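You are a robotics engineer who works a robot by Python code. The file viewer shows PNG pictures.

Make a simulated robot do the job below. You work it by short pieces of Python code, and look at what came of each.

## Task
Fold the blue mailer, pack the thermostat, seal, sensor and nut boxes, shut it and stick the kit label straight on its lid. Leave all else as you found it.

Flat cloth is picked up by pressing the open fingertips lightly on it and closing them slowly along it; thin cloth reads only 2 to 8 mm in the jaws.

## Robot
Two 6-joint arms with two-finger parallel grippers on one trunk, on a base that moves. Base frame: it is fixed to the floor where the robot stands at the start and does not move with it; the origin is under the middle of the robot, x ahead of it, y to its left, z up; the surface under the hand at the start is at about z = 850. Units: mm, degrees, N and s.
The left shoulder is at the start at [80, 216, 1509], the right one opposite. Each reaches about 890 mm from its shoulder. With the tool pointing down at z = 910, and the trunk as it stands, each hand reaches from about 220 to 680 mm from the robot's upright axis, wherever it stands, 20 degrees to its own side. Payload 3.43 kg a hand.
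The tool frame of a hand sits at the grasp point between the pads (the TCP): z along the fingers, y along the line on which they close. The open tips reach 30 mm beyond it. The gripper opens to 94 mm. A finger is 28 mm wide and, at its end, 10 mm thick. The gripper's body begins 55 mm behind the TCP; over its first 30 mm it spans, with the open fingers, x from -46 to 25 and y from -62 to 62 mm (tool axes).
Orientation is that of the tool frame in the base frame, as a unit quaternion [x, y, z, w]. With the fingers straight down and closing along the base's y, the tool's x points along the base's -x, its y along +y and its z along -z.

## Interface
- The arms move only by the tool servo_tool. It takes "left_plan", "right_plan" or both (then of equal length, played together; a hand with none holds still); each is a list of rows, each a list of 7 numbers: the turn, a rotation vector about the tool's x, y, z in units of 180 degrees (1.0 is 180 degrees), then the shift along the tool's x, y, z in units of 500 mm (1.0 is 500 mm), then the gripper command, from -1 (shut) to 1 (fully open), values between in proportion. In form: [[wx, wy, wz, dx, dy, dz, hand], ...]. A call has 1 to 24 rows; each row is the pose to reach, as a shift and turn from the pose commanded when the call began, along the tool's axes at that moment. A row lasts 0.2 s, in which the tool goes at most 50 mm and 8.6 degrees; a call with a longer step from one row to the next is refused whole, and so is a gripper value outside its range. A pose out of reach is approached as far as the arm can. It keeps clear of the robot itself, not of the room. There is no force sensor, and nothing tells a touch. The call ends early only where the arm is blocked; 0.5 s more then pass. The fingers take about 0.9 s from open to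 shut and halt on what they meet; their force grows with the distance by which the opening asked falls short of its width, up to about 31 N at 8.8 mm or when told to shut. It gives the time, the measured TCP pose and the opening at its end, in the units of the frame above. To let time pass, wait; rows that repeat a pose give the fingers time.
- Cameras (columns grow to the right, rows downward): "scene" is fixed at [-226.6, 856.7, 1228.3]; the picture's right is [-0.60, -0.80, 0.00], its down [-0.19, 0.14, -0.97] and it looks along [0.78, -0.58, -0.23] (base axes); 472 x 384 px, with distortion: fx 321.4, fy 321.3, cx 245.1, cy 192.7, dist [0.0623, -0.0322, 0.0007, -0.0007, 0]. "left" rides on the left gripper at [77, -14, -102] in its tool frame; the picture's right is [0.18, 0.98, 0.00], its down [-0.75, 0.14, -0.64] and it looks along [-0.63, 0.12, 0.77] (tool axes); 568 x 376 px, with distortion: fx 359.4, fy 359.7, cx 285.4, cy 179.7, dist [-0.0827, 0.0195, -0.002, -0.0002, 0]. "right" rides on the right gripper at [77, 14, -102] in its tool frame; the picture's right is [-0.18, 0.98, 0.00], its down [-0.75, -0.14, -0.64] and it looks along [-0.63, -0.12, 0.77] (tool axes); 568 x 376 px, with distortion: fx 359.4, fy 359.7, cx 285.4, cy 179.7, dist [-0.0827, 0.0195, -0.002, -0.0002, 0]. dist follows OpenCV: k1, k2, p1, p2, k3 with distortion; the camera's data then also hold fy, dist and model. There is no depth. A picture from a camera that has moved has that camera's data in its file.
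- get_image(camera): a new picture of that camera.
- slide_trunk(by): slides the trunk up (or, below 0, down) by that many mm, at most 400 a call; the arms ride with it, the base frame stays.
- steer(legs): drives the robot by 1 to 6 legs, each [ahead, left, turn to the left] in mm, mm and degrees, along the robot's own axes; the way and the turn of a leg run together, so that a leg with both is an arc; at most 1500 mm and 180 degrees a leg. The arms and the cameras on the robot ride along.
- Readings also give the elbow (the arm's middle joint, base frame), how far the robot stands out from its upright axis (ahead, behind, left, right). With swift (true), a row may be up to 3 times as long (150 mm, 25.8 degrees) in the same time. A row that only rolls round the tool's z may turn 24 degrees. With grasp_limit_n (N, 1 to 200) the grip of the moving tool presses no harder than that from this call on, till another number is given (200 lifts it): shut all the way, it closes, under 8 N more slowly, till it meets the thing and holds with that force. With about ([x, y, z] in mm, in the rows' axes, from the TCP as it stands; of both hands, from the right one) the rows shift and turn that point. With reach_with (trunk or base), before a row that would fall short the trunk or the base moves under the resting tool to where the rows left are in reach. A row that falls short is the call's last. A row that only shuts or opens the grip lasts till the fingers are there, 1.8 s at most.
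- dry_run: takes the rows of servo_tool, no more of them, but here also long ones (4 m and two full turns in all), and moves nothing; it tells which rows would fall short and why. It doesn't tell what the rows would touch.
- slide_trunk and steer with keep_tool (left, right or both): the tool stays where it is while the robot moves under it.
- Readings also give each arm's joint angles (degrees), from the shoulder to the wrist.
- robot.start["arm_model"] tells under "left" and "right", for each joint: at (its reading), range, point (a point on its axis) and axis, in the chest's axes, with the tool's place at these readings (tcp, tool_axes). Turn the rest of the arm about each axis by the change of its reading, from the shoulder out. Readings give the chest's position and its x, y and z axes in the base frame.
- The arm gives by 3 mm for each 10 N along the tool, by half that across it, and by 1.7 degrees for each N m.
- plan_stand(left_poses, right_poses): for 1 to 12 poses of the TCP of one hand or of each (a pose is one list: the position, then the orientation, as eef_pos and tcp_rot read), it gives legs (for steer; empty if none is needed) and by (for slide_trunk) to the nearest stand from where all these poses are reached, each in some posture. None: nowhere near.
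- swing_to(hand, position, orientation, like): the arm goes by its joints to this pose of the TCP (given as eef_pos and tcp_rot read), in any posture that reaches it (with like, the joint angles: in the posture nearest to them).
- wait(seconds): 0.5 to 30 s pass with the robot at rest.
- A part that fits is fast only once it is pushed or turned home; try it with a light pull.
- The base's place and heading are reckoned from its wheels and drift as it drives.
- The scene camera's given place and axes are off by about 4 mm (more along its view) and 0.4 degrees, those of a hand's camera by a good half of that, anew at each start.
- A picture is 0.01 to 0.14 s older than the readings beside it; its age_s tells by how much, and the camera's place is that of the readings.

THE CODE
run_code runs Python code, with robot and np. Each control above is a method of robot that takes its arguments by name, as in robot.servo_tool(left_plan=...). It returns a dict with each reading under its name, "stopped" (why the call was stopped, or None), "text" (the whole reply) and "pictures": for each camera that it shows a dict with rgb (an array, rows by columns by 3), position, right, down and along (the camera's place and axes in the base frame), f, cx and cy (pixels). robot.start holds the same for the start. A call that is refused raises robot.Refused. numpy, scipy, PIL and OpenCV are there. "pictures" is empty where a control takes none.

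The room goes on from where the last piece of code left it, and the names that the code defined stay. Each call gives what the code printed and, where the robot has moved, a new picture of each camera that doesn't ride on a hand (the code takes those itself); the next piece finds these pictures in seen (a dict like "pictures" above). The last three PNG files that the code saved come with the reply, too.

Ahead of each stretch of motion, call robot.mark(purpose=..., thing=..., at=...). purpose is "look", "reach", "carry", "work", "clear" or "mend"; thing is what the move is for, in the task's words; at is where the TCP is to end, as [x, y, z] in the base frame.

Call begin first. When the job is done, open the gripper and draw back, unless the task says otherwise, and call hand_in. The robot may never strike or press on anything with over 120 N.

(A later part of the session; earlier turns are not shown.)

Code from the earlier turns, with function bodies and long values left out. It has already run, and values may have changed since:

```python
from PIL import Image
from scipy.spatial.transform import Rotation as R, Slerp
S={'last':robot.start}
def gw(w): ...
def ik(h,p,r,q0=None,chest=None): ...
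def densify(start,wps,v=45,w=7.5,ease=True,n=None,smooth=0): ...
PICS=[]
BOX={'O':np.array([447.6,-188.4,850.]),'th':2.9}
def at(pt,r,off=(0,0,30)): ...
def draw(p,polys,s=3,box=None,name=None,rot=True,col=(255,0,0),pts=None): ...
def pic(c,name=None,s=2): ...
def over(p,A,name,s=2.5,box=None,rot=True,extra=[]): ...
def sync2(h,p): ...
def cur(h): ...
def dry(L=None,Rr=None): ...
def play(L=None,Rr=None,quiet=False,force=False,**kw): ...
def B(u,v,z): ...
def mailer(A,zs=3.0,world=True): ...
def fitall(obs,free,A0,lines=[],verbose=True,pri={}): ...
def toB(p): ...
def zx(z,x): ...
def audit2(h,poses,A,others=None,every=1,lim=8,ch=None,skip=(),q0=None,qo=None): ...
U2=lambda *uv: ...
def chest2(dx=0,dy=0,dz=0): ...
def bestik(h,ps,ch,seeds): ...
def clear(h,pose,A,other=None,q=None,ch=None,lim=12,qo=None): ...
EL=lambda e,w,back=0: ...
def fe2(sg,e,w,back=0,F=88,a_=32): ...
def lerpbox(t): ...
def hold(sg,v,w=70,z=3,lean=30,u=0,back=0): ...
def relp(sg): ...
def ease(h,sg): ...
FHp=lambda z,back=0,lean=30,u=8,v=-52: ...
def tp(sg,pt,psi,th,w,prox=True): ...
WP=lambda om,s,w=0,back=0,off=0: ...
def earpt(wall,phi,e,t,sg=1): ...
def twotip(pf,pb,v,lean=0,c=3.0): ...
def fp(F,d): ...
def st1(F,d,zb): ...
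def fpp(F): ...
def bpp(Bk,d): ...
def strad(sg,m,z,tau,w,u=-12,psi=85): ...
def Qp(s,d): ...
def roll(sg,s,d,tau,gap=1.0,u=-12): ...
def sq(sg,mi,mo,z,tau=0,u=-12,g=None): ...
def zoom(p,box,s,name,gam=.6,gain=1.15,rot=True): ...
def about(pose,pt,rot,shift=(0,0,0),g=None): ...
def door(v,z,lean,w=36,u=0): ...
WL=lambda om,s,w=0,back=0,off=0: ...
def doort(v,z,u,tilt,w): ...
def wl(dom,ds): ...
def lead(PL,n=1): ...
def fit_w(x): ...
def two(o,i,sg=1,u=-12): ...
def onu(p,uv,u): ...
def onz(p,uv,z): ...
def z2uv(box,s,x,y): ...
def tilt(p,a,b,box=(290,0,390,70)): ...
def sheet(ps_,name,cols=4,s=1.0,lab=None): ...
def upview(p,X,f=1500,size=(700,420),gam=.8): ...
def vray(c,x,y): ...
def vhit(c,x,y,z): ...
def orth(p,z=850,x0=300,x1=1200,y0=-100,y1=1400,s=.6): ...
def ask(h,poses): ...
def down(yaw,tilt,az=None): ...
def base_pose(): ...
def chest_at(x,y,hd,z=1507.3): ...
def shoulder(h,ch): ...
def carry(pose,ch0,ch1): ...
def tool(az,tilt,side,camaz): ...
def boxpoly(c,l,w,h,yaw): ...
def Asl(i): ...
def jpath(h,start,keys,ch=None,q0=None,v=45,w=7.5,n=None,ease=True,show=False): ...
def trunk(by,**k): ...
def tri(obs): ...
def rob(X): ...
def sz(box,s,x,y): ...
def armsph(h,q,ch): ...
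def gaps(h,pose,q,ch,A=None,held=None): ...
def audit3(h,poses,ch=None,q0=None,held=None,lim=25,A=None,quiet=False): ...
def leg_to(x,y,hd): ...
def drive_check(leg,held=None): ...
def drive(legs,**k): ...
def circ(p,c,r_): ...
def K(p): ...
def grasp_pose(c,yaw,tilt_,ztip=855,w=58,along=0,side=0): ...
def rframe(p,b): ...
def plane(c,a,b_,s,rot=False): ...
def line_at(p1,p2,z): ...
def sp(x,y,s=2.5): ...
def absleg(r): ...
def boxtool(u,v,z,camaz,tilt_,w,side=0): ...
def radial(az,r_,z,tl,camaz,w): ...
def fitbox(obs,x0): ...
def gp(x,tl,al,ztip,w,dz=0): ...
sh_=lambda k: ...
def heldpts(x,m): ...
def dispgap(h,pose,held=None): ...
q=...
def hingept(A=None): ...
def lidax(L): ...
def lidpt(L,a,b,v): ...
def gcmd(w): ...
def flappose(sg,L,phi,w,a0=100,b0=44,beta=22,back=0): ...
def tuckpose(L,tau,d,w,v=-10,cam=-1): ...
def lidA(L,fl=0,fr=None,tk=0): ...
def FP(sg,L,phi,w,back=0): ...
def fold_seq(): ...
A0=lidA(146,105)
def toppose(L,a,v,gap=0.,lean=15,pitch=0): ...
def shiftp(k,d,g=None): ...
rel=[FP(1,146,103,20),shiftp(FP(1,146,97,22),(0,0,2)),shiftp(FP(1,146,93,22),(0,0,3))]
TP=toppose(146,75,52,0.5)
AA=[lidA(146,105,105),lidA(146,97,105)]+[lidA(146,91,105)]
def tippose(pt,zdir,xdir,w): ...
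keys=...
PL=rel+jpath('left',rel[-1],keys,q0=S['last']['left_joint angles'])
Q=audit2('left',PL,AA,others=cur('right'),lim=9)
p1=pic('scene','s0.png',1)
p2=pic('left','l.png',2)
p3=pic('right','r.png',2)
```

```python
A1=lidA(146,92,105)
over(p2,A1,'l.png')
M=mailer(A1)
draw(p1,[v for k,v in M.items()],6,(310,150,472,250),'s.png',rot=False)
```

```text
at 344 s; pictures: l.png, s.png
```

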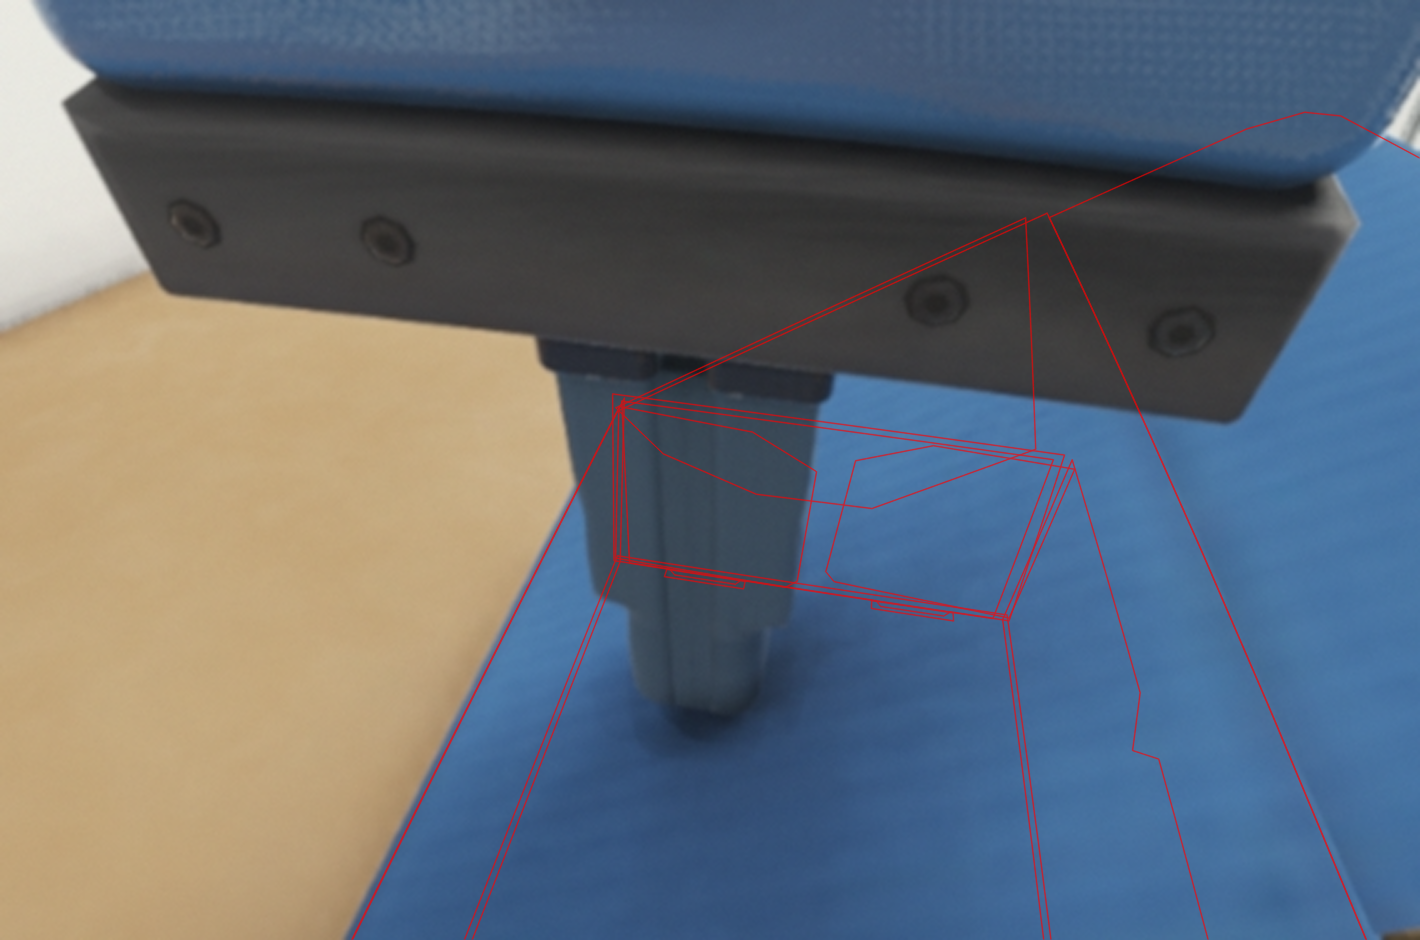

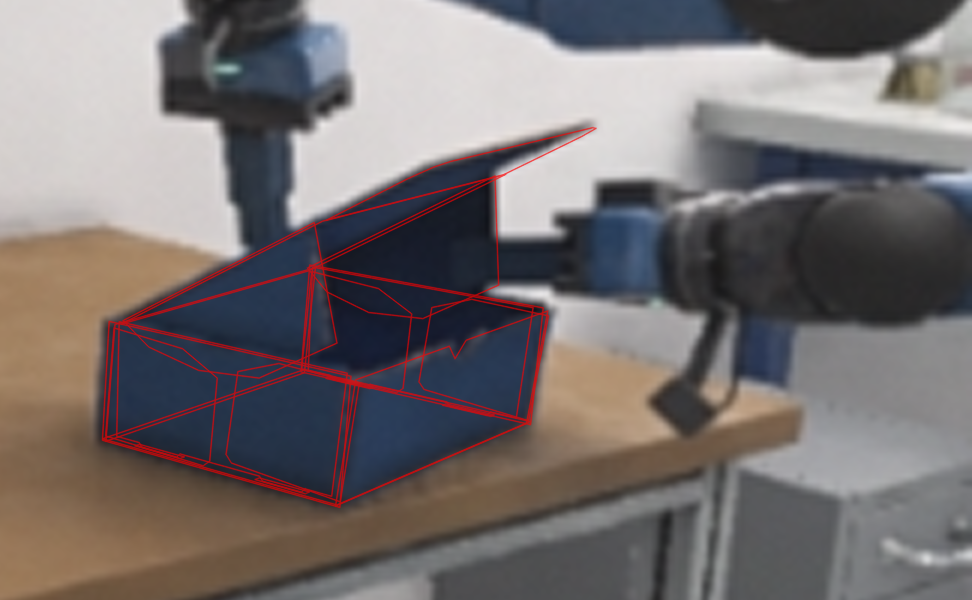

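```python
sync2('right',p3); sync2('left',p2)
c=cur('right'); k0=FP(-1,146,105,0)
print(np.round(toB(c[0])-toB(k0[0]),1))
def upz(k,dz): return (k[0]+np.array([0,0,dz]),)+tuple(k[1:])
S1=densify([c,FP(-1,146,103,20),upz(FP(-1,146,95,22),2),upz(FP(-1,146,94,22,back=28),3)]) if False else None
qR=np.array([-34,-5,0,84,-84,-38,105.])
for d in (85,60,18):
    k=tuckpose(146,0,d,30,v=0); print(d,np.round(toB(k[0])),ik('right',k[0],k[1],np.array([-40,-4,0,114,-35,-66,-48.])))
for tau in (0,20,40,55,65,70,75,80):
    k=tuckpose(146,tau,18,0,v=0); q,e=ik('right',k[0],k[1],q if tau else np.array([-40,-4,0,114,-35,-66,-48.])); print(tau,np.round(q),round(e,1),clear('right',k,lidA(146,92,92,tau),cur('left'),q,lim=15))
```

```text
reading vs picture [-0.2  0.7  2. ] [0. 0. 0.]
reading vs picture [ 1.1 -0.3 -0.3] [-0.  -0.1  0.1]
[ 0.4  0.3 -1.3]
85 [-144.   -0.  224.] (array([-50.3,  -3.8,   0. , 117.8, -40.8, -74.6, -43.9]), np.float64(3.2696495951233903e-13))
60 [-124.    0.  210.] (array([-47.6,  -2.3,   0. , 113.5, -39.7, -70.9, -44.1]), np.float64(3.5061623569746997e-13))
18 [-89.   0. 186.] (array([-43.5,   0.7,   0. , 105.9, -38.3, -64.9, -44.2]), np.float64(2.2621990157241905e-10))
0 [-43.   1.   0. 106. -38. -65. -44.] 0.0 ['f+-Tuck 0', 'f--Tuck 0']
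20 [-48.  -4.   0.  96. -69. -49. -16.] 0.0 ['f+-Tuck 0', 'f--Tuck 0']
40 [ -48.   -2.    0.   78. -109.  -51.   23.] 0.0 ['f+-Tuck 0', 'f--Tuck 0']
55 [ -47.    6.    0.   56. -133.  -66.   46.] 0.0 ['f+-Tuck 0', 'f--Tuck 0']
65 [ -44.   18.    0.   29. -144.  -84.   60.] 0.0 ['f+-Tuck 0', 'f--Tuck 0']
70 [ -43.   25.    0.   12. -147.  -94.   66.] 9.2 ['f+-Tuck 0', 'f--Tuck 0']
75 [ -42.   25.    0.   12. -149.  -95.   66.] 23.5 ['f+-Tuck 0', 'f--Tuck 0', 'body-F 6', 'body-table 13']
80 [ -41.   25.    0.   12. -152.  -97.   66.] 37.7 ['f+-Tuck 0', 'f--Tuck 0', 'body-F 1', 'body-table -1']
at 344 s; pictures: none, as the robot has not moved
```

```python
c=cur('right')
S1=densify(c,[FP(-1,146,103,20),upz(FP(-1,146,95,22),2),upz(FP(-1,146,94,22,back=26),3)],v=25,w=5,ease=False)
PG=tuckpose(146,0,82,36,v=-5)
qpg=np.array([-50.3,-3.8,0,117.8,-40.8,-74.6,-43.9])
S2=jpath('right',S1[-1],[upz(FP(-1,146,94,24,back=45),8),PG+(qpg,)],q0=qR,v=45,w=8)
PR=S1+S2
Ar=lambda i: lidA(146,92,103 if i<2 else 93)
Q=audit2('right',PR,Ar,cur('left'),q0=qR,lim=10)
for k in PR: print(np.round(toB(k[0]+k[1].apply([0,0,30]))),round(k[2],2))
dry(None,PR)
```

```text
r 0 [-64. -95. 105.]  ['f+-FlR 10', 'f--eFR 7', 'f--oR 5', 'f--iR 5']
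   r 1 [-64. -99. 105.]  ['f+-FlR 6', 'f--eFR 9', 'f--oR 6', 'f--iR 7']
   r 2 [ -69. -102.  107.]  ['f--FlR 9', 'f--oR 9', 'f--iR 10']
   r 3 [ -90. -102.  112.]  ['f--FlR 10']
   r 6 [-125.  -82.  180.]  ['f+-Tuck 3', 'f--Tuck 1']
   r 7 [-131.  -76.  188.]  ['f+-Tuck 3', 'f--Tuck 0']
   r 8 [-136.  -70.  193.]  ['f+-Tuck 6', 'f--Tuck 0']
   r 9 [-140.  -64.  196.]  ['f+-Tuck 9', 'f--Tuck 3']
   r 10 [-143.  -58.  199.]  ['f--Tuck 6']
   r 11 [-145.  -52.  201.]  ['f--Tuck 8']
   r 12 [-146.  -45.  203.]  ['f--Tuck 10']
right 19 rows, ik 0.0 min [-49. -14.   0.  85. -84. -74. -44.] max [-31.  -4.   0. 118. -40. -31. 102.] step 14.0 end [-49.  -4.   0. 118. -40. -74. -44.]
[-35. -97.  98.] -0.57
[ -35. -101.   99.] -0.55
[ -40. -103.  100.] -0.53
[ -61. -103.  106.] -0.53
[ -79. -103.  115.] -0.49
[-86. -92. 155.] -0.44
[-96. -85. 173.] -0.4
[-103.  -80.  179.] -0.38
[-109.  -74.  182.] -0.36
[-113.  -68.  184.] -0.34
[-116.  -61.  186.] -0.32
[-118.  -55.  187.] -0.31
[-120.  -48.  189.] -0.3
[-121.  -40.  191.] -0.28
[-121.  -33.  193.] -0.27
[-121.  -25.  196.] -0.26
[-120.  -17.  199.] -0.25
[-118.   -9.  203.] -0.24
[-117.   -5.  205.] -0.23
dry: every row is in reach
at 344 s; pictures: scene
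```

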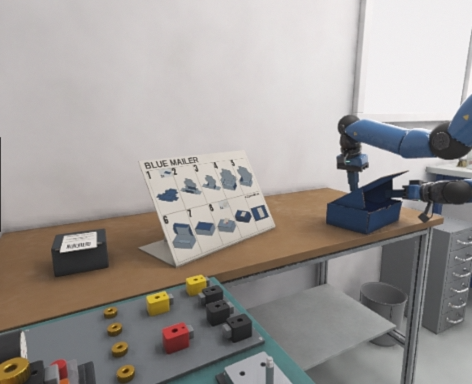

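```python
from scipy.interpolate import make_interp_spline
def bez(start,mids,end,v=42,w=7.5,n=None,ease=True,gpow=1):
    """fingertip on a Bezier curve (box coordinates for mids), orientation by slerp"""
    T=lambda k: k[0]+k[1].apply([0,0,30])
    C=np.array([T(start)]+[B(*m) for m in mids]+[T(end)]); sl=Slerp([0,1],R.concatenate([start[1],end[1]]))
    def f(t):
        X=C.copy()
        while len(X)>1: X=X[:-1]*(1-t)+X[1:]*t
        r_=sl(t); return (X[0]-r_.apply([0,0,30]),r_,start[2]+(end[2]-start[2])*t**gpow)
    ts=np.linspace(0,1,200); F=[f(t) for t in ts]
    c=np.r_[0,np.cumsum([max(np.linalg.norm(F[i+1][0]-F[i][0])/v,np.degrees((F[i+1][1]*F[i][1].inv()).magnitude())/w,1e-6) for i in range(199)])]
    N=max(int(np.ceil(c[-1]+(.5 if ease else 0))),n or 1); wt=np.ones(N)
    if ease and N>=3: wt[-1]=.5
    return [f(t) for t in np.interp(np.cumsum(wt)/wt.sum()*c[-1],c,ts)]
PG=tuckpose(146,0,88,40,v=-5)
S2=bez(S1[-1],[(-135,-100,125),(-160,-15,205)],PG,w=8.2)
PR=lead(S1+S2)
Q=audit2('right',PR,Ar,cur('left'),q0=qR,lim=12)
for k,q in zip(PR,Q): print(np.round(toB(k[0]+k[1].apply([0,0,30]))),round(k[2],2),np.round(q))
dry(None,PR)
```

```text
r 0 [-64. -95. 105.]  ['f+-FlR 10', 'f--eFR 7', 'f--FlR 11', 'f--oR 5', 'f--iR 5']
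   r 1 [-64. -99. 105.]  ['f+-FlR 6', 'f--eFR 9', 'f--oR 6', 'f--iR 7']
   r 2 [ -69. -102.  107.]  ['f--eFR 12', 'f--FlR 9', 'f--oR 9', 'f--iR 10']
   r 3 [ -90. -102.  112.]  ['f--FlR 11']
right 17 rows, ik 0.0 min [-51. -19.   0.  85. -84. -75. -44.] max [-31.  -5.   0. 121. -41. -31. 102.] step 13.0 end [-50.  -5.   0. 119. -41. -75. -44.]
[-35. -97.  98.] -0.55 [-33.  -6.   0.  85. -83. -37. 102.]
[ -35. -101.   99.] -0.53 [-32.  -7.   0.  86. -84. -34.  98.]
[ -40. -103.  100.] -0.53 [-31.  -8.   0.  88. -84. -31.  94.]
[ -61. -103.  106.] -0.5 [-33. -11.   0.  92. -83. -33.  93.]
[ -78. -101.  111.] -0.47 [-34. -14.   0.  96. -78. -33.  80.]
[-93. -96. 119.] -0.44 [-36. -16.   0. 100. -72. -34.  68.]
[-106.  -89.  128.] -0.41 [-38. -18.   0. 105. -66. -37.  55.]
[-116.  -80.  138.] -0.38 [-40. -19.   0. 108. -61. -40.  42.]
[-125.  -70.  149.] -0.35 [-43. -19.   0. 112. -57. -44.  30.]
[-132.  -59.  160.] -0.32 [-45. -19.   0. 115. -53. -48.  19.]
[-137.  -48.  171.] -0.29 [-47. -18.   0. 117. -50. -53.   8.]
[-139.  -38.  181.] -0.26 [-49. -16.   0. 119. -47. -58.  -2.]
[-139.  -28.  191.] -0.23 [-50. -14.   0. 120. -45. -62. -12.]
[-137.  -19.  198.] -0.19 [-50. -11.   0. 121. -43. -67. -22.]
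[-133.  -12.  204.] -0.16 [-51.  -9.   0. 120. -42. -70. -31.]
[-126.   -7.  208.] -0.15 [-50.  -6.   0. 120. -41. -73. -40.]
[-122.   -5.  209.] -0.15 [-50.  -5.   0. 119. -41. -75. -44.]
dry: every row is in reach
at 344 s; pictures: scene
```

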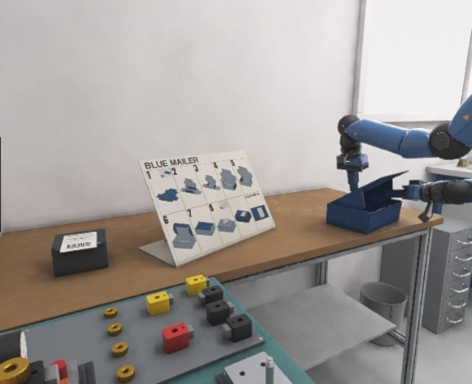

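```python
robot.mark(purpose='reach',thing='front tuck of the blue mailer lid',at=[float(x) for x in PG[0]])
r=play(None,PR,grasp_limit_n=200)
p1=pic('scene'); p2=pic('left'); p3=pic('right')
sync2('right',p3)
A1=lidA(146,92,92)
over(p3,A1,'r.png'); over(p2,A1,'l.png',s=2)
draw(p1,list(mailer(A1).values()),6,(310,150,472,250),'s.png',rot=False);
```

```text
dry: every row is in reach 
t=347.5 stop=None
 l [ 458.1 -133.7 1002.3] w=0.0 err=[ 0.7 -0.2 -0.4] 0.1deg q=[  -8.   32.    0.   70.   15. -100.  -78.]
 r [ 295.5 -202.3 1078. ] w=40.4 err=[ 0.3 -2.3  2.7] 0.4deg q=[-50.  -4.   0. 119. -40. -76. -45.]
reading vs picture [ 1.  -1.3 -0.2] [-0.  -0.1  0. ]
at 347 s; pictures: scene, r.png, l.png, s.png
```

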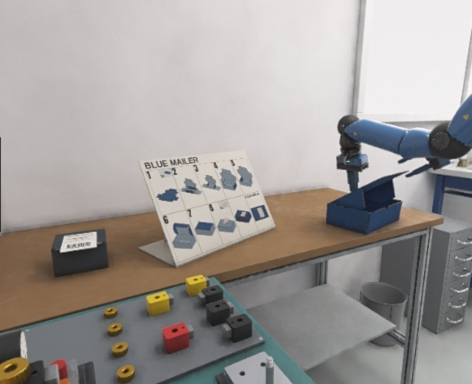

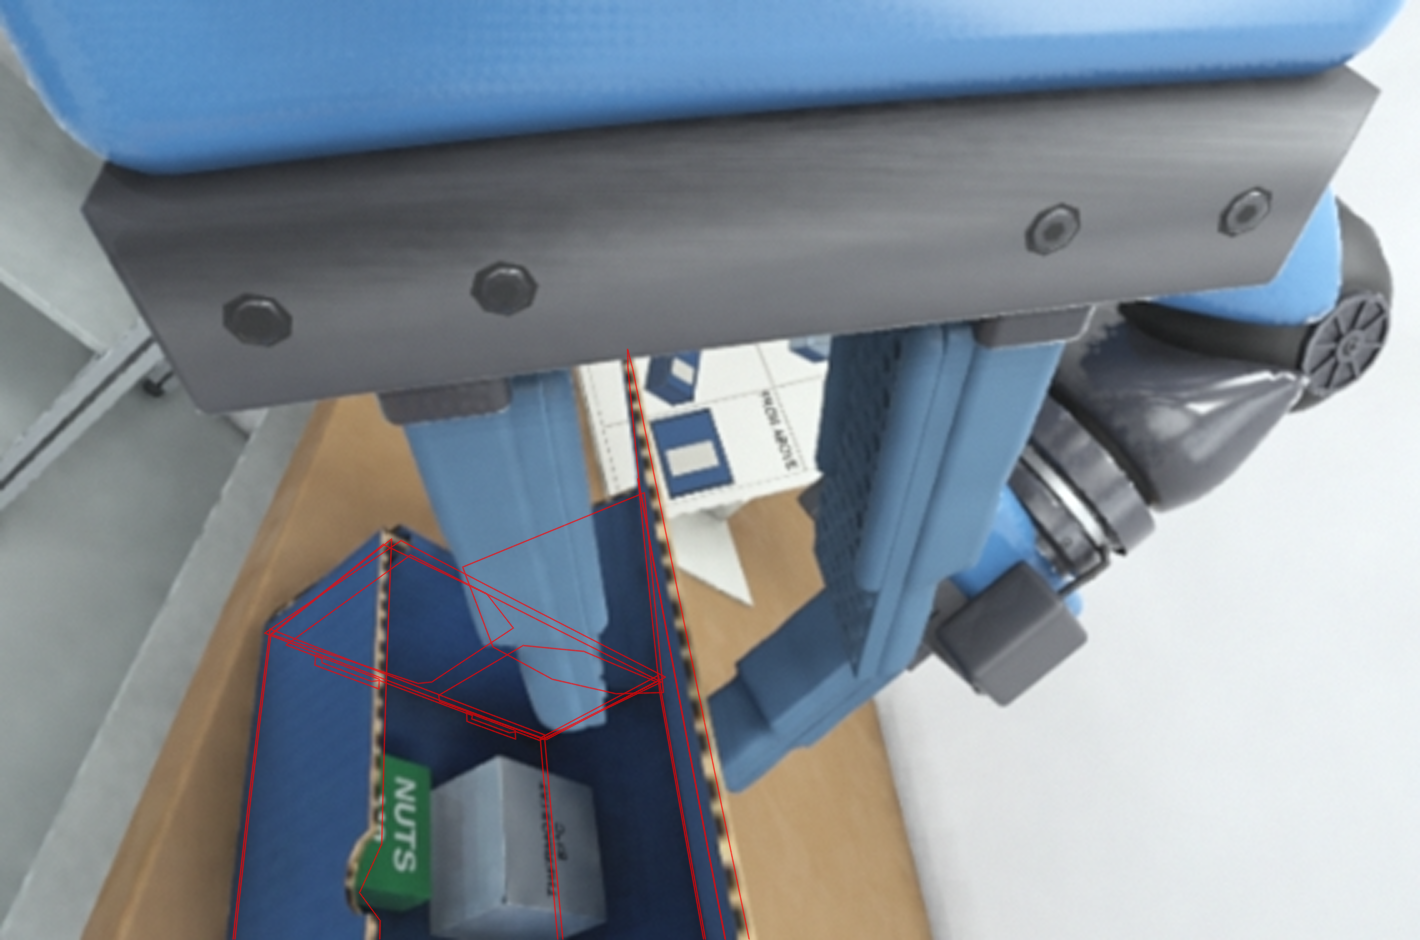

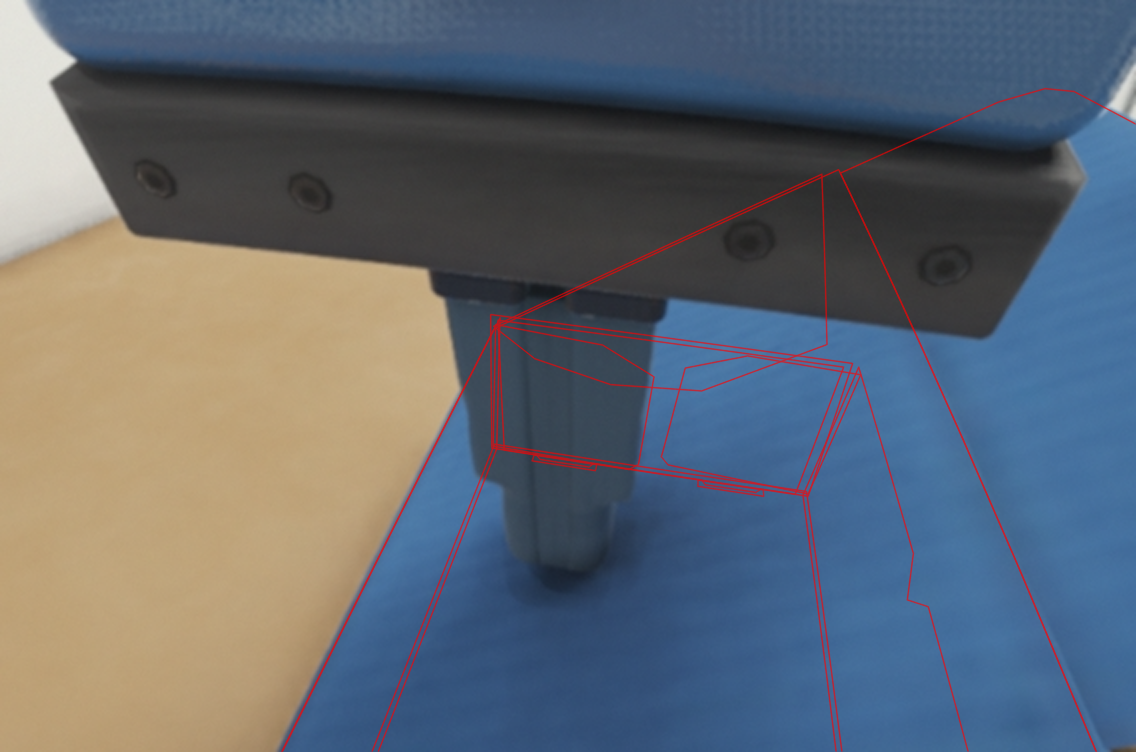

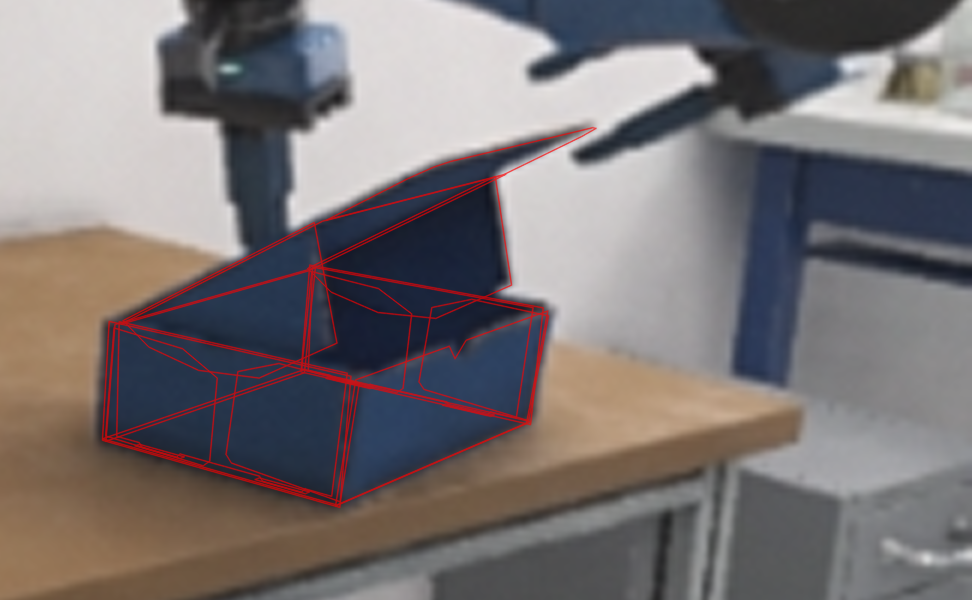

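```python
c=cur('right'); V0=-5
G0=tuckpose(146,0,18,0,v=V0)
I=densify(c,[tuckpose(146,0,50,30,v=V0),tuckpose(146,0,18,16,v=V0)],v=30,ease=True)
CL=[(G0[0],G0[1],-1.)]
taus=[3,8,14,21,28,35,42,49,55,60,63]
FO=[tuckpose(146,t,18,0,v=V0)[:2]+(-1.,) for t in taus]
Q=audit2('right',I+CL+FO,lambda i: lidA(146,92,92,0 if i<=len(I) else taus[i-len(I)-1]),cur('left'),q0=qpg,lim=10,skip=('f+-Tuck','f--Tuck'))
robot.mark(purpose='reach',thing='front tuck of the blue mailer lid',at=[float(x) for x in G0[0]])
r=play(None,I+CL)
p3=pic('right','r0.png')
assert 0.5<gw('right') or True
print(r['text'][:600])
```

```text
right 16 rows, ik 0.0 min [ -49.   -5.    0.   39. -142.  -79.  -45.] max [-43.  13.   0. 118. -38. -47.  57.] step 15.0 end [ -44.   13.    0.   39. -142.  -79.   57.]
dry: every row is in reach 
t=349.4 stop=None
 l [ 458.1 -133.7 1002.2] w=0.0 err=[ 0.7 -0.2 -0.5] 0.1deg q=[  -8.   32.    0.   70.   15. -100.  -78.]
 r [ 354.2 -195.7 1033.4] w=6.4 err=[ 1.2  0.1 -2.7] 0.3deg q=[-43.   0.   0. 106. -38. -64. -44.]
Traceback (most recent call last):
  File "code253", line 11, in <module>
    assert 0.5<gw('right') or True
               ~~^^^^^^^^^
  File "code3", line 16, in gw
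    def gw(w): return float(np.clip(w/94*2-1,-1,1))
                                    ~^~~
TypeError: unsupported operand type(s) for /: 'str' and 'int'
at 349 s; pictures: scene, r0.png
```

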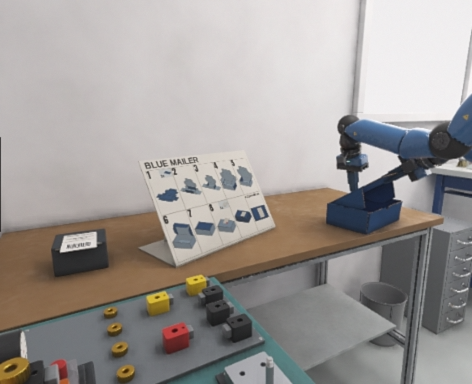

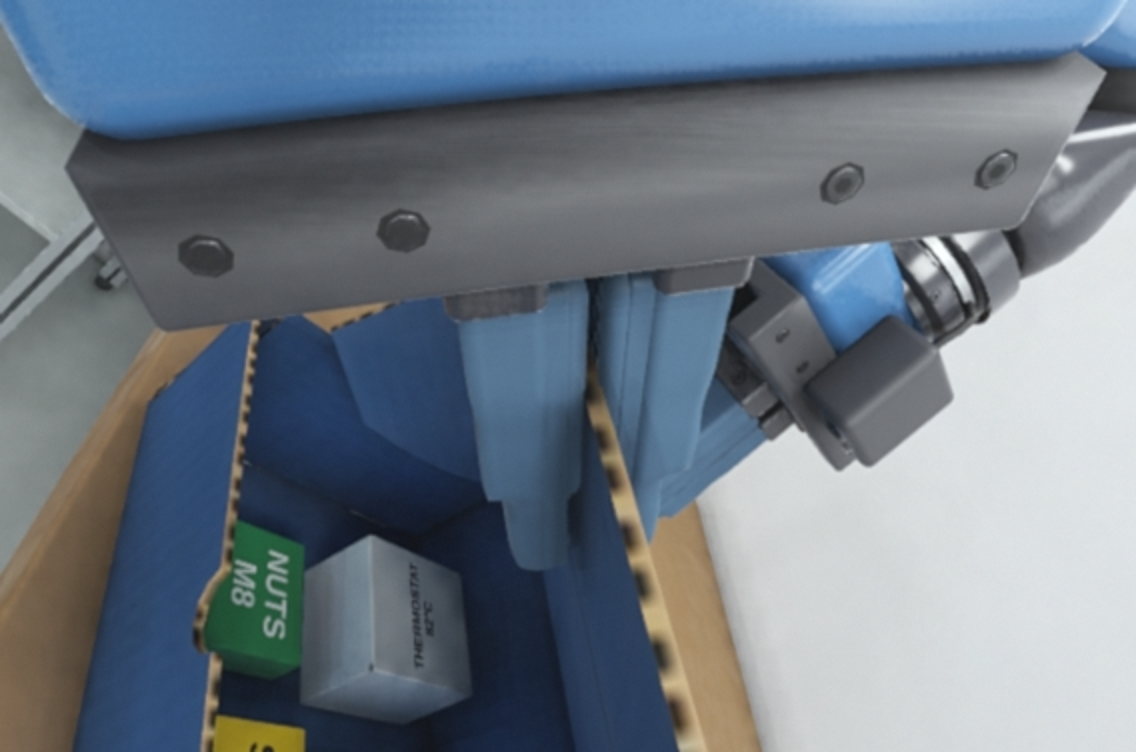

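```python
r0=robot.get_image(camera='right'); print({k:v for k,v in r0.items() if 'open' in k or 'grip' in k}); print([k for k in r0.keys()])
```

```text
{}
['stopped', 'text', 'taken', 'pictures']
at 349 s; pictures: none, as the robot has not moved
```

```python
robot.mark(purpose='work',thing='fold the front tuck of the blue mailer lid',at=[float(x) for x in FO[-1][0]])
r=play(None,FO)
p1=pic('scene'); p2=pic('left'); p3=pic('right')
A1=lidA(146,92,92,63)
over(p3,A1,'r.png'); over(p2,A1,'l.png',s=2)
draw(p1,list(mailer(A1).values()),6,(310,150,472,250),'s.png',rot=False);
```

```text
dry: every row is in reach 
t=352.0 stop=None
 l [ 457.5 -133.3 1001. ] w=0.0 err=[ 0.1  0.2 -1.7] 0.4deg q=[ -8.  32.   0.  70.  15. -99. -78.]
 r [ 351.1 -195.3  983.5] w=6.4 err=[ 0.2  0.7 -2.5] 0.3deg q=[ -44.   14.    0.   37. -142.  -79.   57.]
at 352 s; pictures: scene, r.png, l.png, s.png
```

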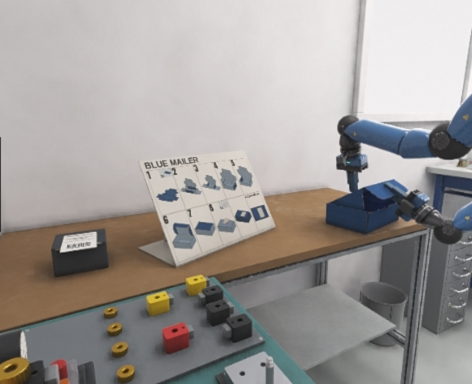

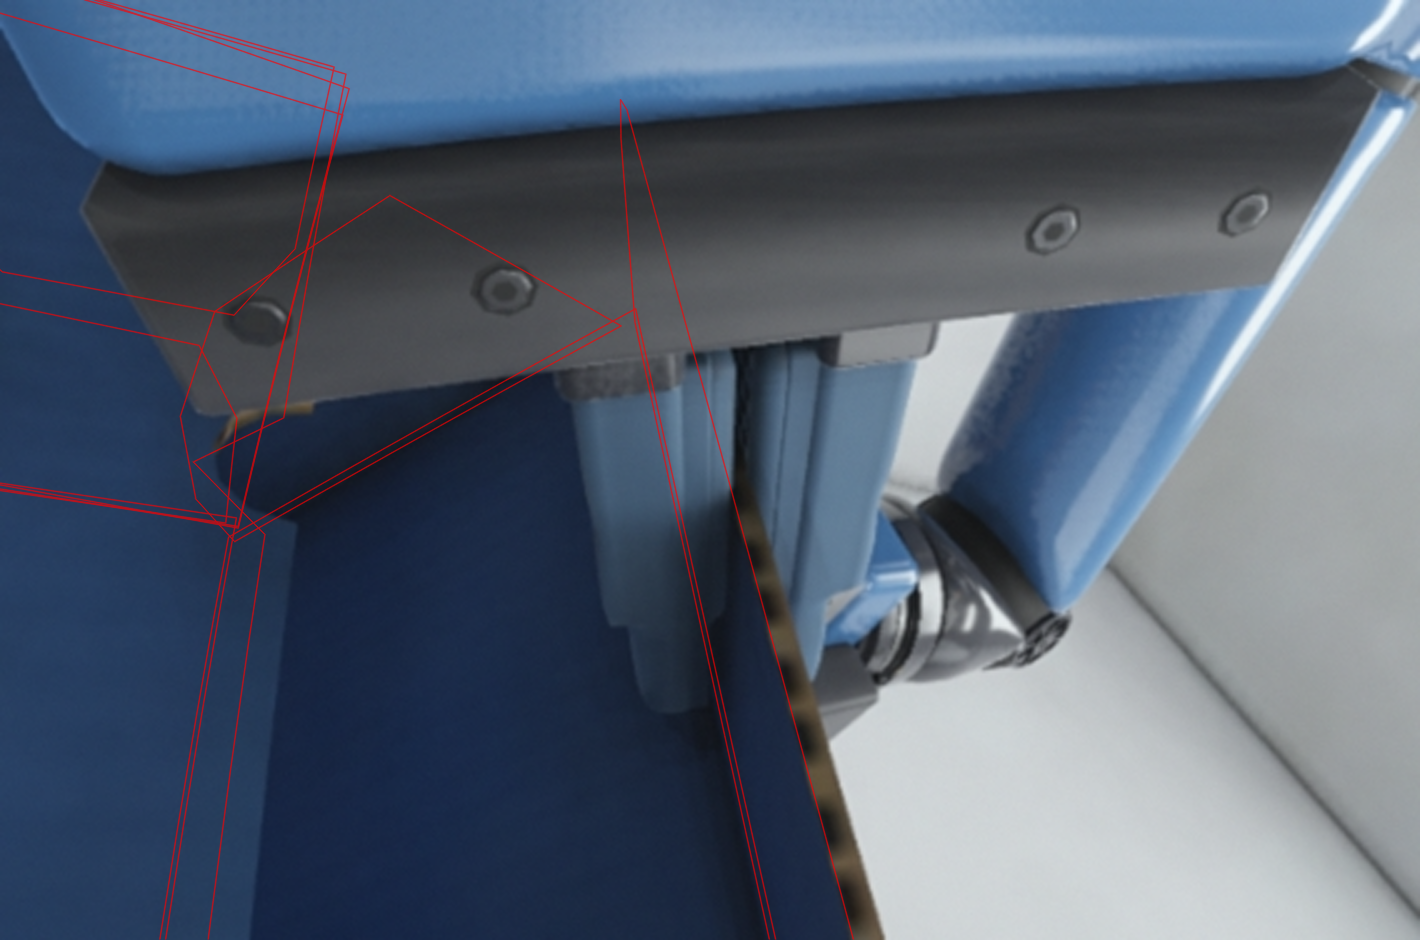

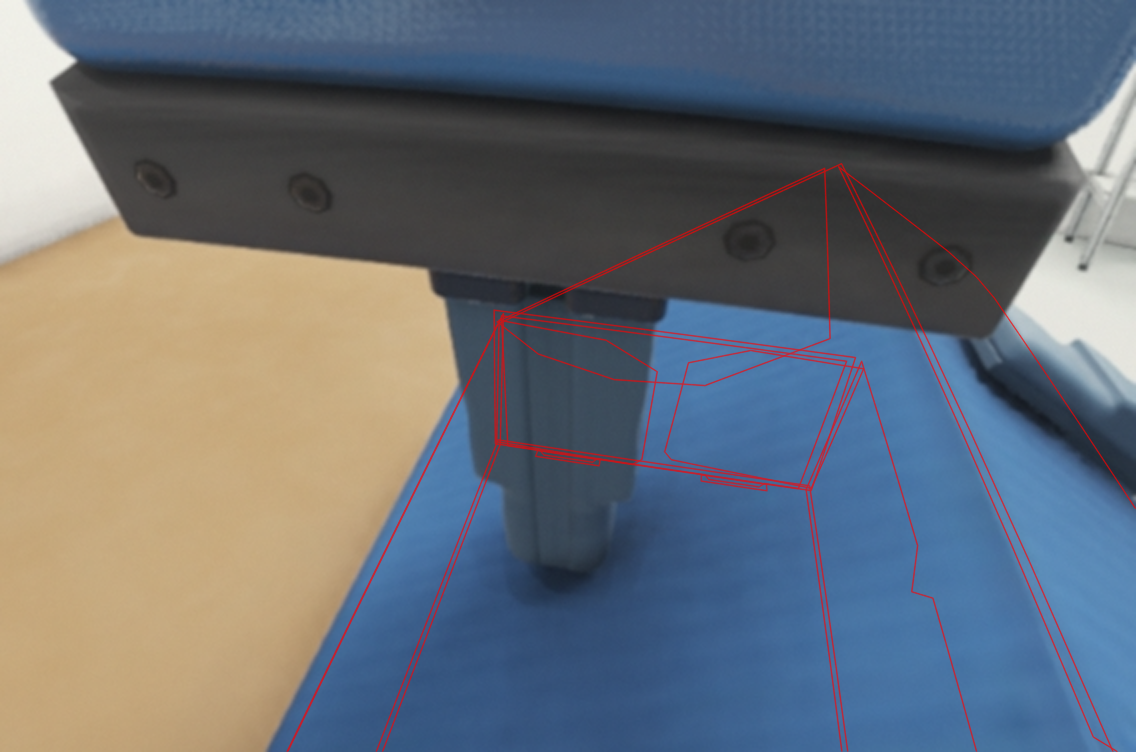

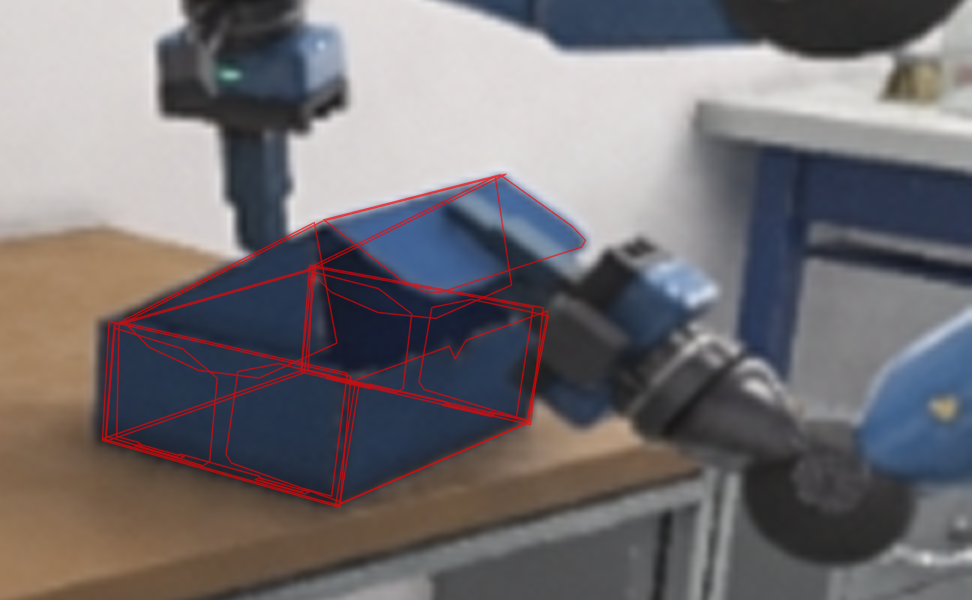

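```python
zoom(p2,(0,0,568,376),2,'l.png',gam=1,gain=1.2)
zoom(p3,(0,0,568,376),2,'r.png',gam=.6,gain=1.3)
zoom(p1,(315,165,435,245),9,'s.png',gam=.6,gain=1.2,rot=False)
M=mailer(A1,world=False)
for k in ['Lid','Tuck','F','FlL','FlR','oL','iL','Bk']: print(k,np.round(M[k]).tolist())
print(list(M.keys()))
```

```text
Lid [[74.0, -107.0, 75.0], [74.0, 107.0, 75.0], [-50.0, 107.0, 158.0], [-50.0, -107.0, 158.0]]
Tuck [[-48.0, -103.0, 158.0], [-48.0, 103.0, 158.0], [-94.0, 103.0, 133.0], [-104.0, 97.0, 127.0], [-108.0, 85.0, 125.0], [-108.0, -85.0, 125.0], [-104.0, -97.0, 127.0], [-94.0, -103.0, 133.0]]
F [[-75.0, -114.0, 2.0], [-75.0, 114.0, 2.0], [-80.0, 114.0, 76.0], [-80.0, 10.0, 76.0], [-80.0, 0.0, 66.0], [-80.0, -10.0, 76.0], [-80.0, -114.0, 76.0]]
FlL [[74.0, 106.0, 77.0], [55.0, 105.0, 64.0], [21.0, 104.0, 56.0], [-17.0, 103.0, 60.0], [-62.0, 103.0, 90.0], [-44.0, 106.0, 156.0]]
FlR [[74.0, -106.0, 77.0], [55.0, -105.0, 64.0], [21.0, -104.0, 56.0], [-17.0, -103.0, 60.0], [-62.0, -103.0, 90.0], [-44.0, -106.0, 156.0]]
oL [[-77.0, 114.0, 2.0], [77.0, 114.0, 2.0], [77.0, 115.0, 77.0], [-77.0, 115.0, 77.0]]
iL [[-73.0, 111.0, 77.0], [73.0, 111.0, 77.0], [70.0, 110.0, 5.0], [54.0, 110.0, 5.0], [52.0, 110.0, 3.0], [28.0, 110.0, 3.0], [26.0, 110.0, 5.0], [-26.0, 110.0, 5.0], [-28.0, 110.0, 3.0], [-52.0, 110.0, 3.0], [-54.0, 110.0, 5.0], [-70.0, 110.0, 5.0]]
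Bk [[75.0, -114.0, 1.0], [75.0, 114.0, 1.0], [73.0, 114.0, 76.0], [73.0, -114.0, 76.0]]
['base', 'F', 'Bk', 'Lid', 'Tuck', 'eBL', 'eFL', 'FlL', 'oL', 'iL', 'slotL1', 'slotL-1', 'eBR', 'eFR', 'FlR', 'oR', 'iR', 'slotR1', 'slotR-1']
at 352 s; pictures: l.png, r.png, s.png
```

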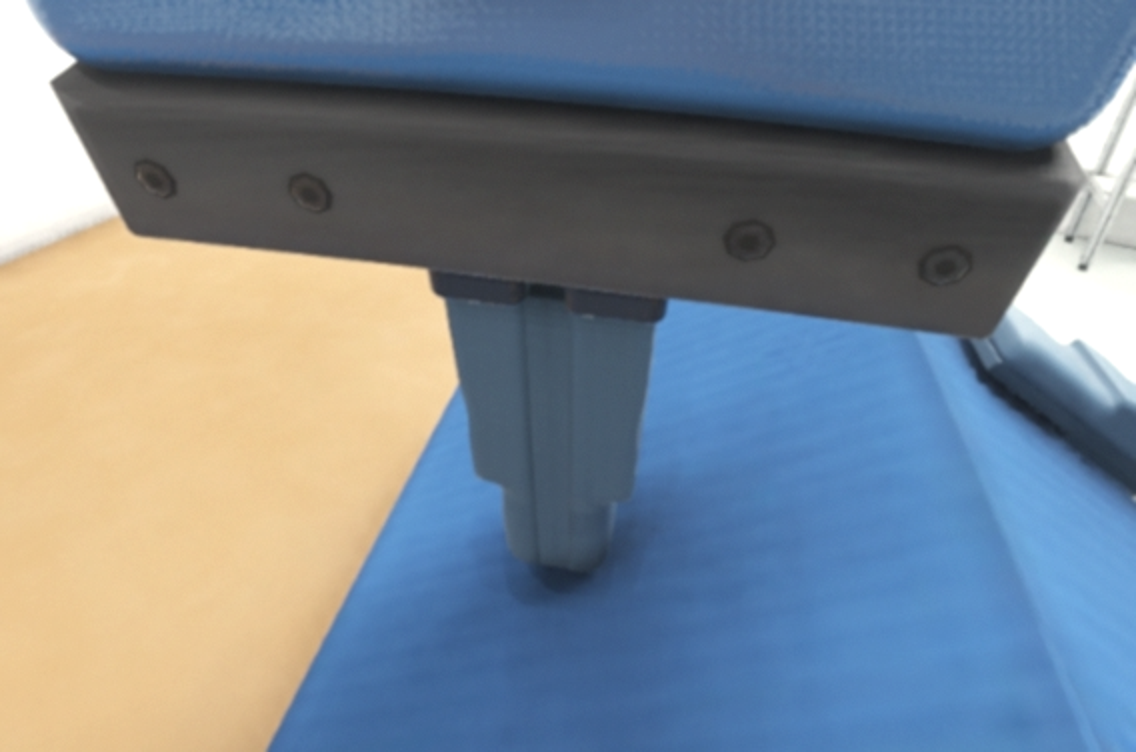

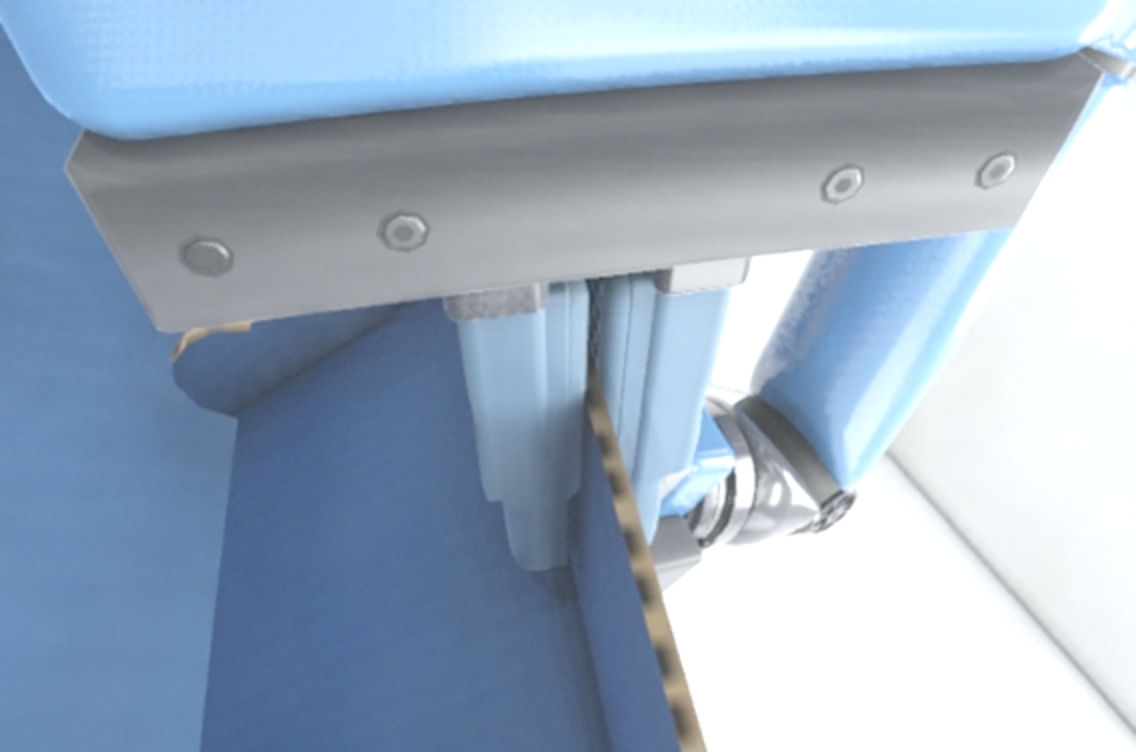

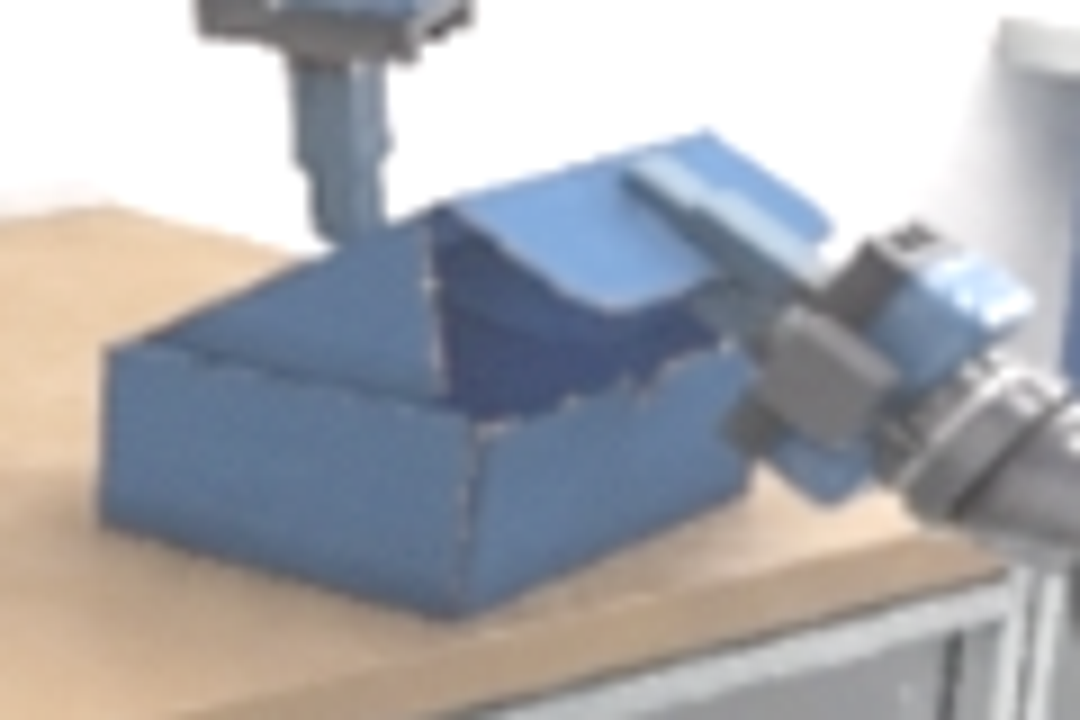

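```python
BOXs=dict(BOX); bx=(315,165,435,245)
S9=lambda x,y: sz(bx,9,x,y)
obs=[(p1,S9(102,348),'oL',2),(p1,S9(100,528),'oL',1),(p1,S9(462,620),'F',1),(p1,S9(446,203),'Lid',2),(p1,S9(708,129),'Lid',3),(p1,S9(748,490),'F',0),(p3,U2(237,416),'F',5)]
lines=[(p2,U2(459,385),'Lid',0,1),(p2,U2(269,750),'Lid',0,1),(p2,U2(920,340),'Lid',2,3),(p2,U2(1090,745),'Lid',2,3),(p3,U2(200,750),'F',5,6),(p3,U2(593,370),'Tuck',4,5),(p3,U2(675,750),'Tuck',4,5)]
for free in (['x','y','th','Lid','Tuck'],['x','y','th','Lid','Tuck','pit','lift','F']):
    BOX.update(BOXs); A2=fitall(obs,free,A1,lines,pri={'x':5,'y':5,'th':2,'pit':2,'lift':3,'F':2})
    print('L',A2['Lid']+A2['Bk'])
BOX.update(BOXs)
# same scene-picture points before the fold, for a differential reading
pp=[p for c_,p in PICS if c_=='scene']; a=pp[-2]['rgb'][165:245,315:435].astype(float); b=pp[-1]['rgb'][165:245,315:435].astype(float)
im=np.hstack([a,b]); im=np.clip((im/255)**.6*255*1.2,0,255).astype(np.uint8); Image.fromarray(im).resize((1440,480),Image.BICUBIC).save('s.png')
```

```text
{'x': 443.0, 'y': -180.4, 'th': 4.2, 'Lid': 55.7, 'Tuck': 60.4} res [  0.7  -0.1  -0.2  -0.3  -1.7   0.5  -1.7  -0.   -0.2   0.3  -1.5   1.2  12.4   0.    0.7   3.1   1.2  -0.1 -13.5  -7.5   2.3]
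L 146.96432562847934
{'x': 442.4, 'y': -181.4, 'th': 4.0, 'Lid': 57.3, 'Tuck': 59.7, 'pit': -0.8, 'lift': 3.6, 'F': 84.0} res [ 0.7 -0.5  0.1 -0.6 -1.3 -0.6 -1.4  0.1  0.2  0.5 -1.   0.3 -0.2 -0.2 -0.4  0.9  0.7 -0.5 -0.2 -7.7  2.3]
L 148.6452909021301
at 352 s; pictures: s.png
```

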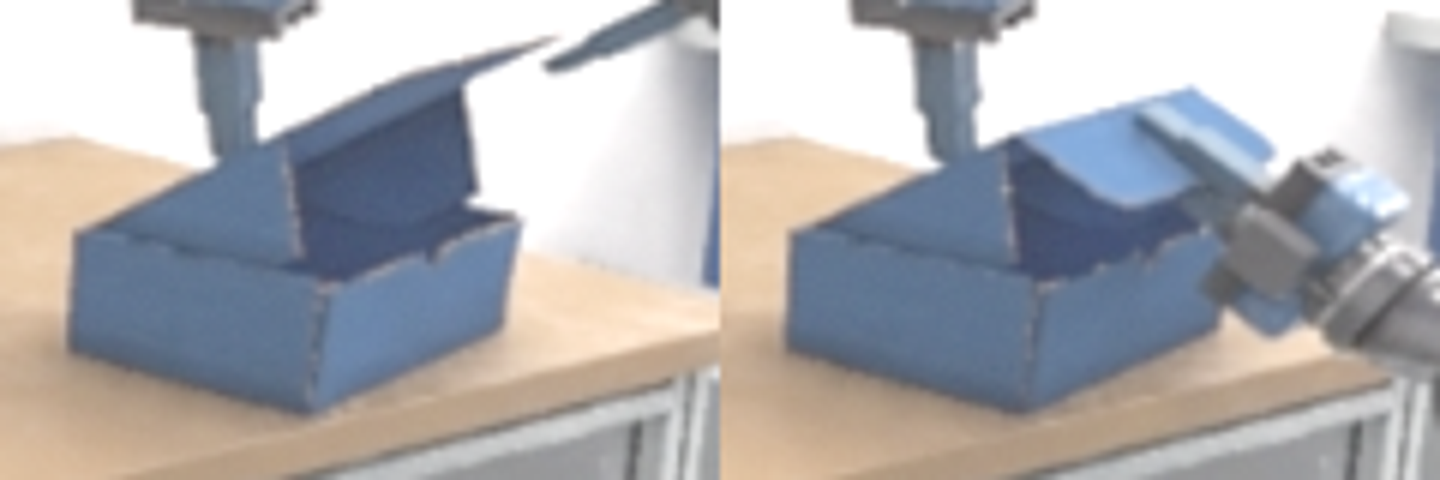

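```python
BOX.update(BOXs); BOX['O']=np.array([443.,-182.,850.])
_t=np.radians(np.linspace(0,90,10))
FEND=np.array([[0,30],[0,0],[0,15]]+[[-6-4*np.sin(a),26+4*np.cos(a)] for a in _t]+[[-10,0]],float)   # upper finger outline: (y from the pad face, z)
def pushpose(L,tau,d,pitch,w,v=-5,gap=0.):
    """upper finger of the right hand on the tuck's outer face; its inner tip edge d from the crease"""
    t,n=lidax(L+tau); p_=np.radians(pitch); rb=zx((np.cos(p_),0,-np.sin(p_)),(0,-1,0))
    pts=rb.apply([[0,y,z-30] for y,z in FEND if z>20]); depth=(pts@n).max()
    return at(lidpt(L,149,0,v)+d*t-(1.5+gap+depth)*n,rb,(0,-w/2,30))+(gcmd(w),)
sync2('right',p3); sync2('left',p2)
c=cur('right'); print(np.round(toB(c[0]),1),np.round(toB(tuckpose(147,61,18,0,v=-7)[0]),1))
L0=147; V0=-7
K1=[tuckpose(L0,55,18,14,v=V0),tuckpose(L0,48,18,26,v=V0),tuckpose(L0,41,19,38,v=V0),tuckpose(L0,35,26,48,v=V0),pushpose(L0,28,46,6,56,V0,gap=12),pushpose(L0,28,52,12,60,V0,gap=6)]
C1=lead(densify(c,K1,v=30,w=7.5,ease=False))
Q=audit2('right',C1,lambda i: lidA(L0,92,92,[55,48,41,35][i] if i<4 else 31),cur('left'),q0=np.array([-44,14,0,37,-142,-79,57.]),lim=10)
for k,q in zip(C1,Q): print(np.round(toB(k[0]+k[1].apply([0,0,30]))),round(k[2],2),np.round(q))
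TA=[31,38,46,54,62,70,78,86,93,99,104,106]
C2=[pushpose(L0,t,52,12+(t-28)*28/78,60,V0) for t in TA]
Q=audit2('right',C2,lambda i: lidA(L0,92,92,TA[i]),cur('left'),q0=Q[-1],lim=12)
```

```text
reading vs picture [ 1.9  0.5 -0.1] [-0.1 -0.1 -0.1]
reading vs picture [-0.6 -1.7 -0.6] [ 0.1 -0.1  0.2]
[-93.6  -6.8 133.6] [-92.7  -7.  134.6]
right 6 rows, ik 0.0 min [ -53.   -8.    0.   54. -135.  -67.   -5.] max [-46.   6.   0.  95. -77. -50.  48.] step 13.0 end [-53.  -8.   0.  95. -77. -52.  -5.]
[-67.  -7. 150.] -0.46 [ -46.    6.    0.   54. -135.  -67.   48.]
[-68.  -7. 152.] -0.21 [ -47.    2.    0.   66. -126.  -59.   39.]
[-69.  -7. 154.] 0.03 [ -48.   -1.    0.   75. -114.  -53.   28.]
[-77.  -7. 156.] 0.17 [ -49.   -4.    0.   84. -101.  -50.   15.]
[-96.  -7. 148.] 0.28 [-52.  -7.   0.  90. -89. -51.   4.]
[-108.   -7.  140.] 0.28 [-53.  -8.   0.  95. -77. -52.  -5.]
   r 0 [-138.   -7.  138.]  ['f--Tuck 2']
   r 1 [-139.   -7.  133.]  ['f--Tuck 2']
   r 2 [-139.   -7.  128.]  ['f--Tuck 2']
   r 3 [-138.   -7.  123.]  ['f--Tuck 2']
   r 4 [-136.   -7.  118.]  ['f--Tuck 2']
   r 5 [-133.   -7.  114.]  ['f--Tuck 2']
   r 6 [-129.   -7.  110.]  ['f--Tuck 2']
   r 7 [-124.   -7.  108.]  ['f--Tuck 2']
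   r 8 [-120.   -7.  106.]  ['f--Tuck 1']
   r 9 [-116.   -7.  105.]  ['f--Tuck 1']
   r 10 [-113.   -7.  105.]  ['f--Tuck 1']
   r 11 [-112.   -7.  105.]  ['f--Tuck 1']
right 12 rows, ik 0.0 min [-53.  -8.   0.  94. -77. -60. -38.] max [-44.  -2.   0.  97. -37. -52.  -5.] step 4.0 end [-44.  -2.   0.  97. -37. -60. -38.]
at 352 s; pictures: none, as the robot has not moved
```

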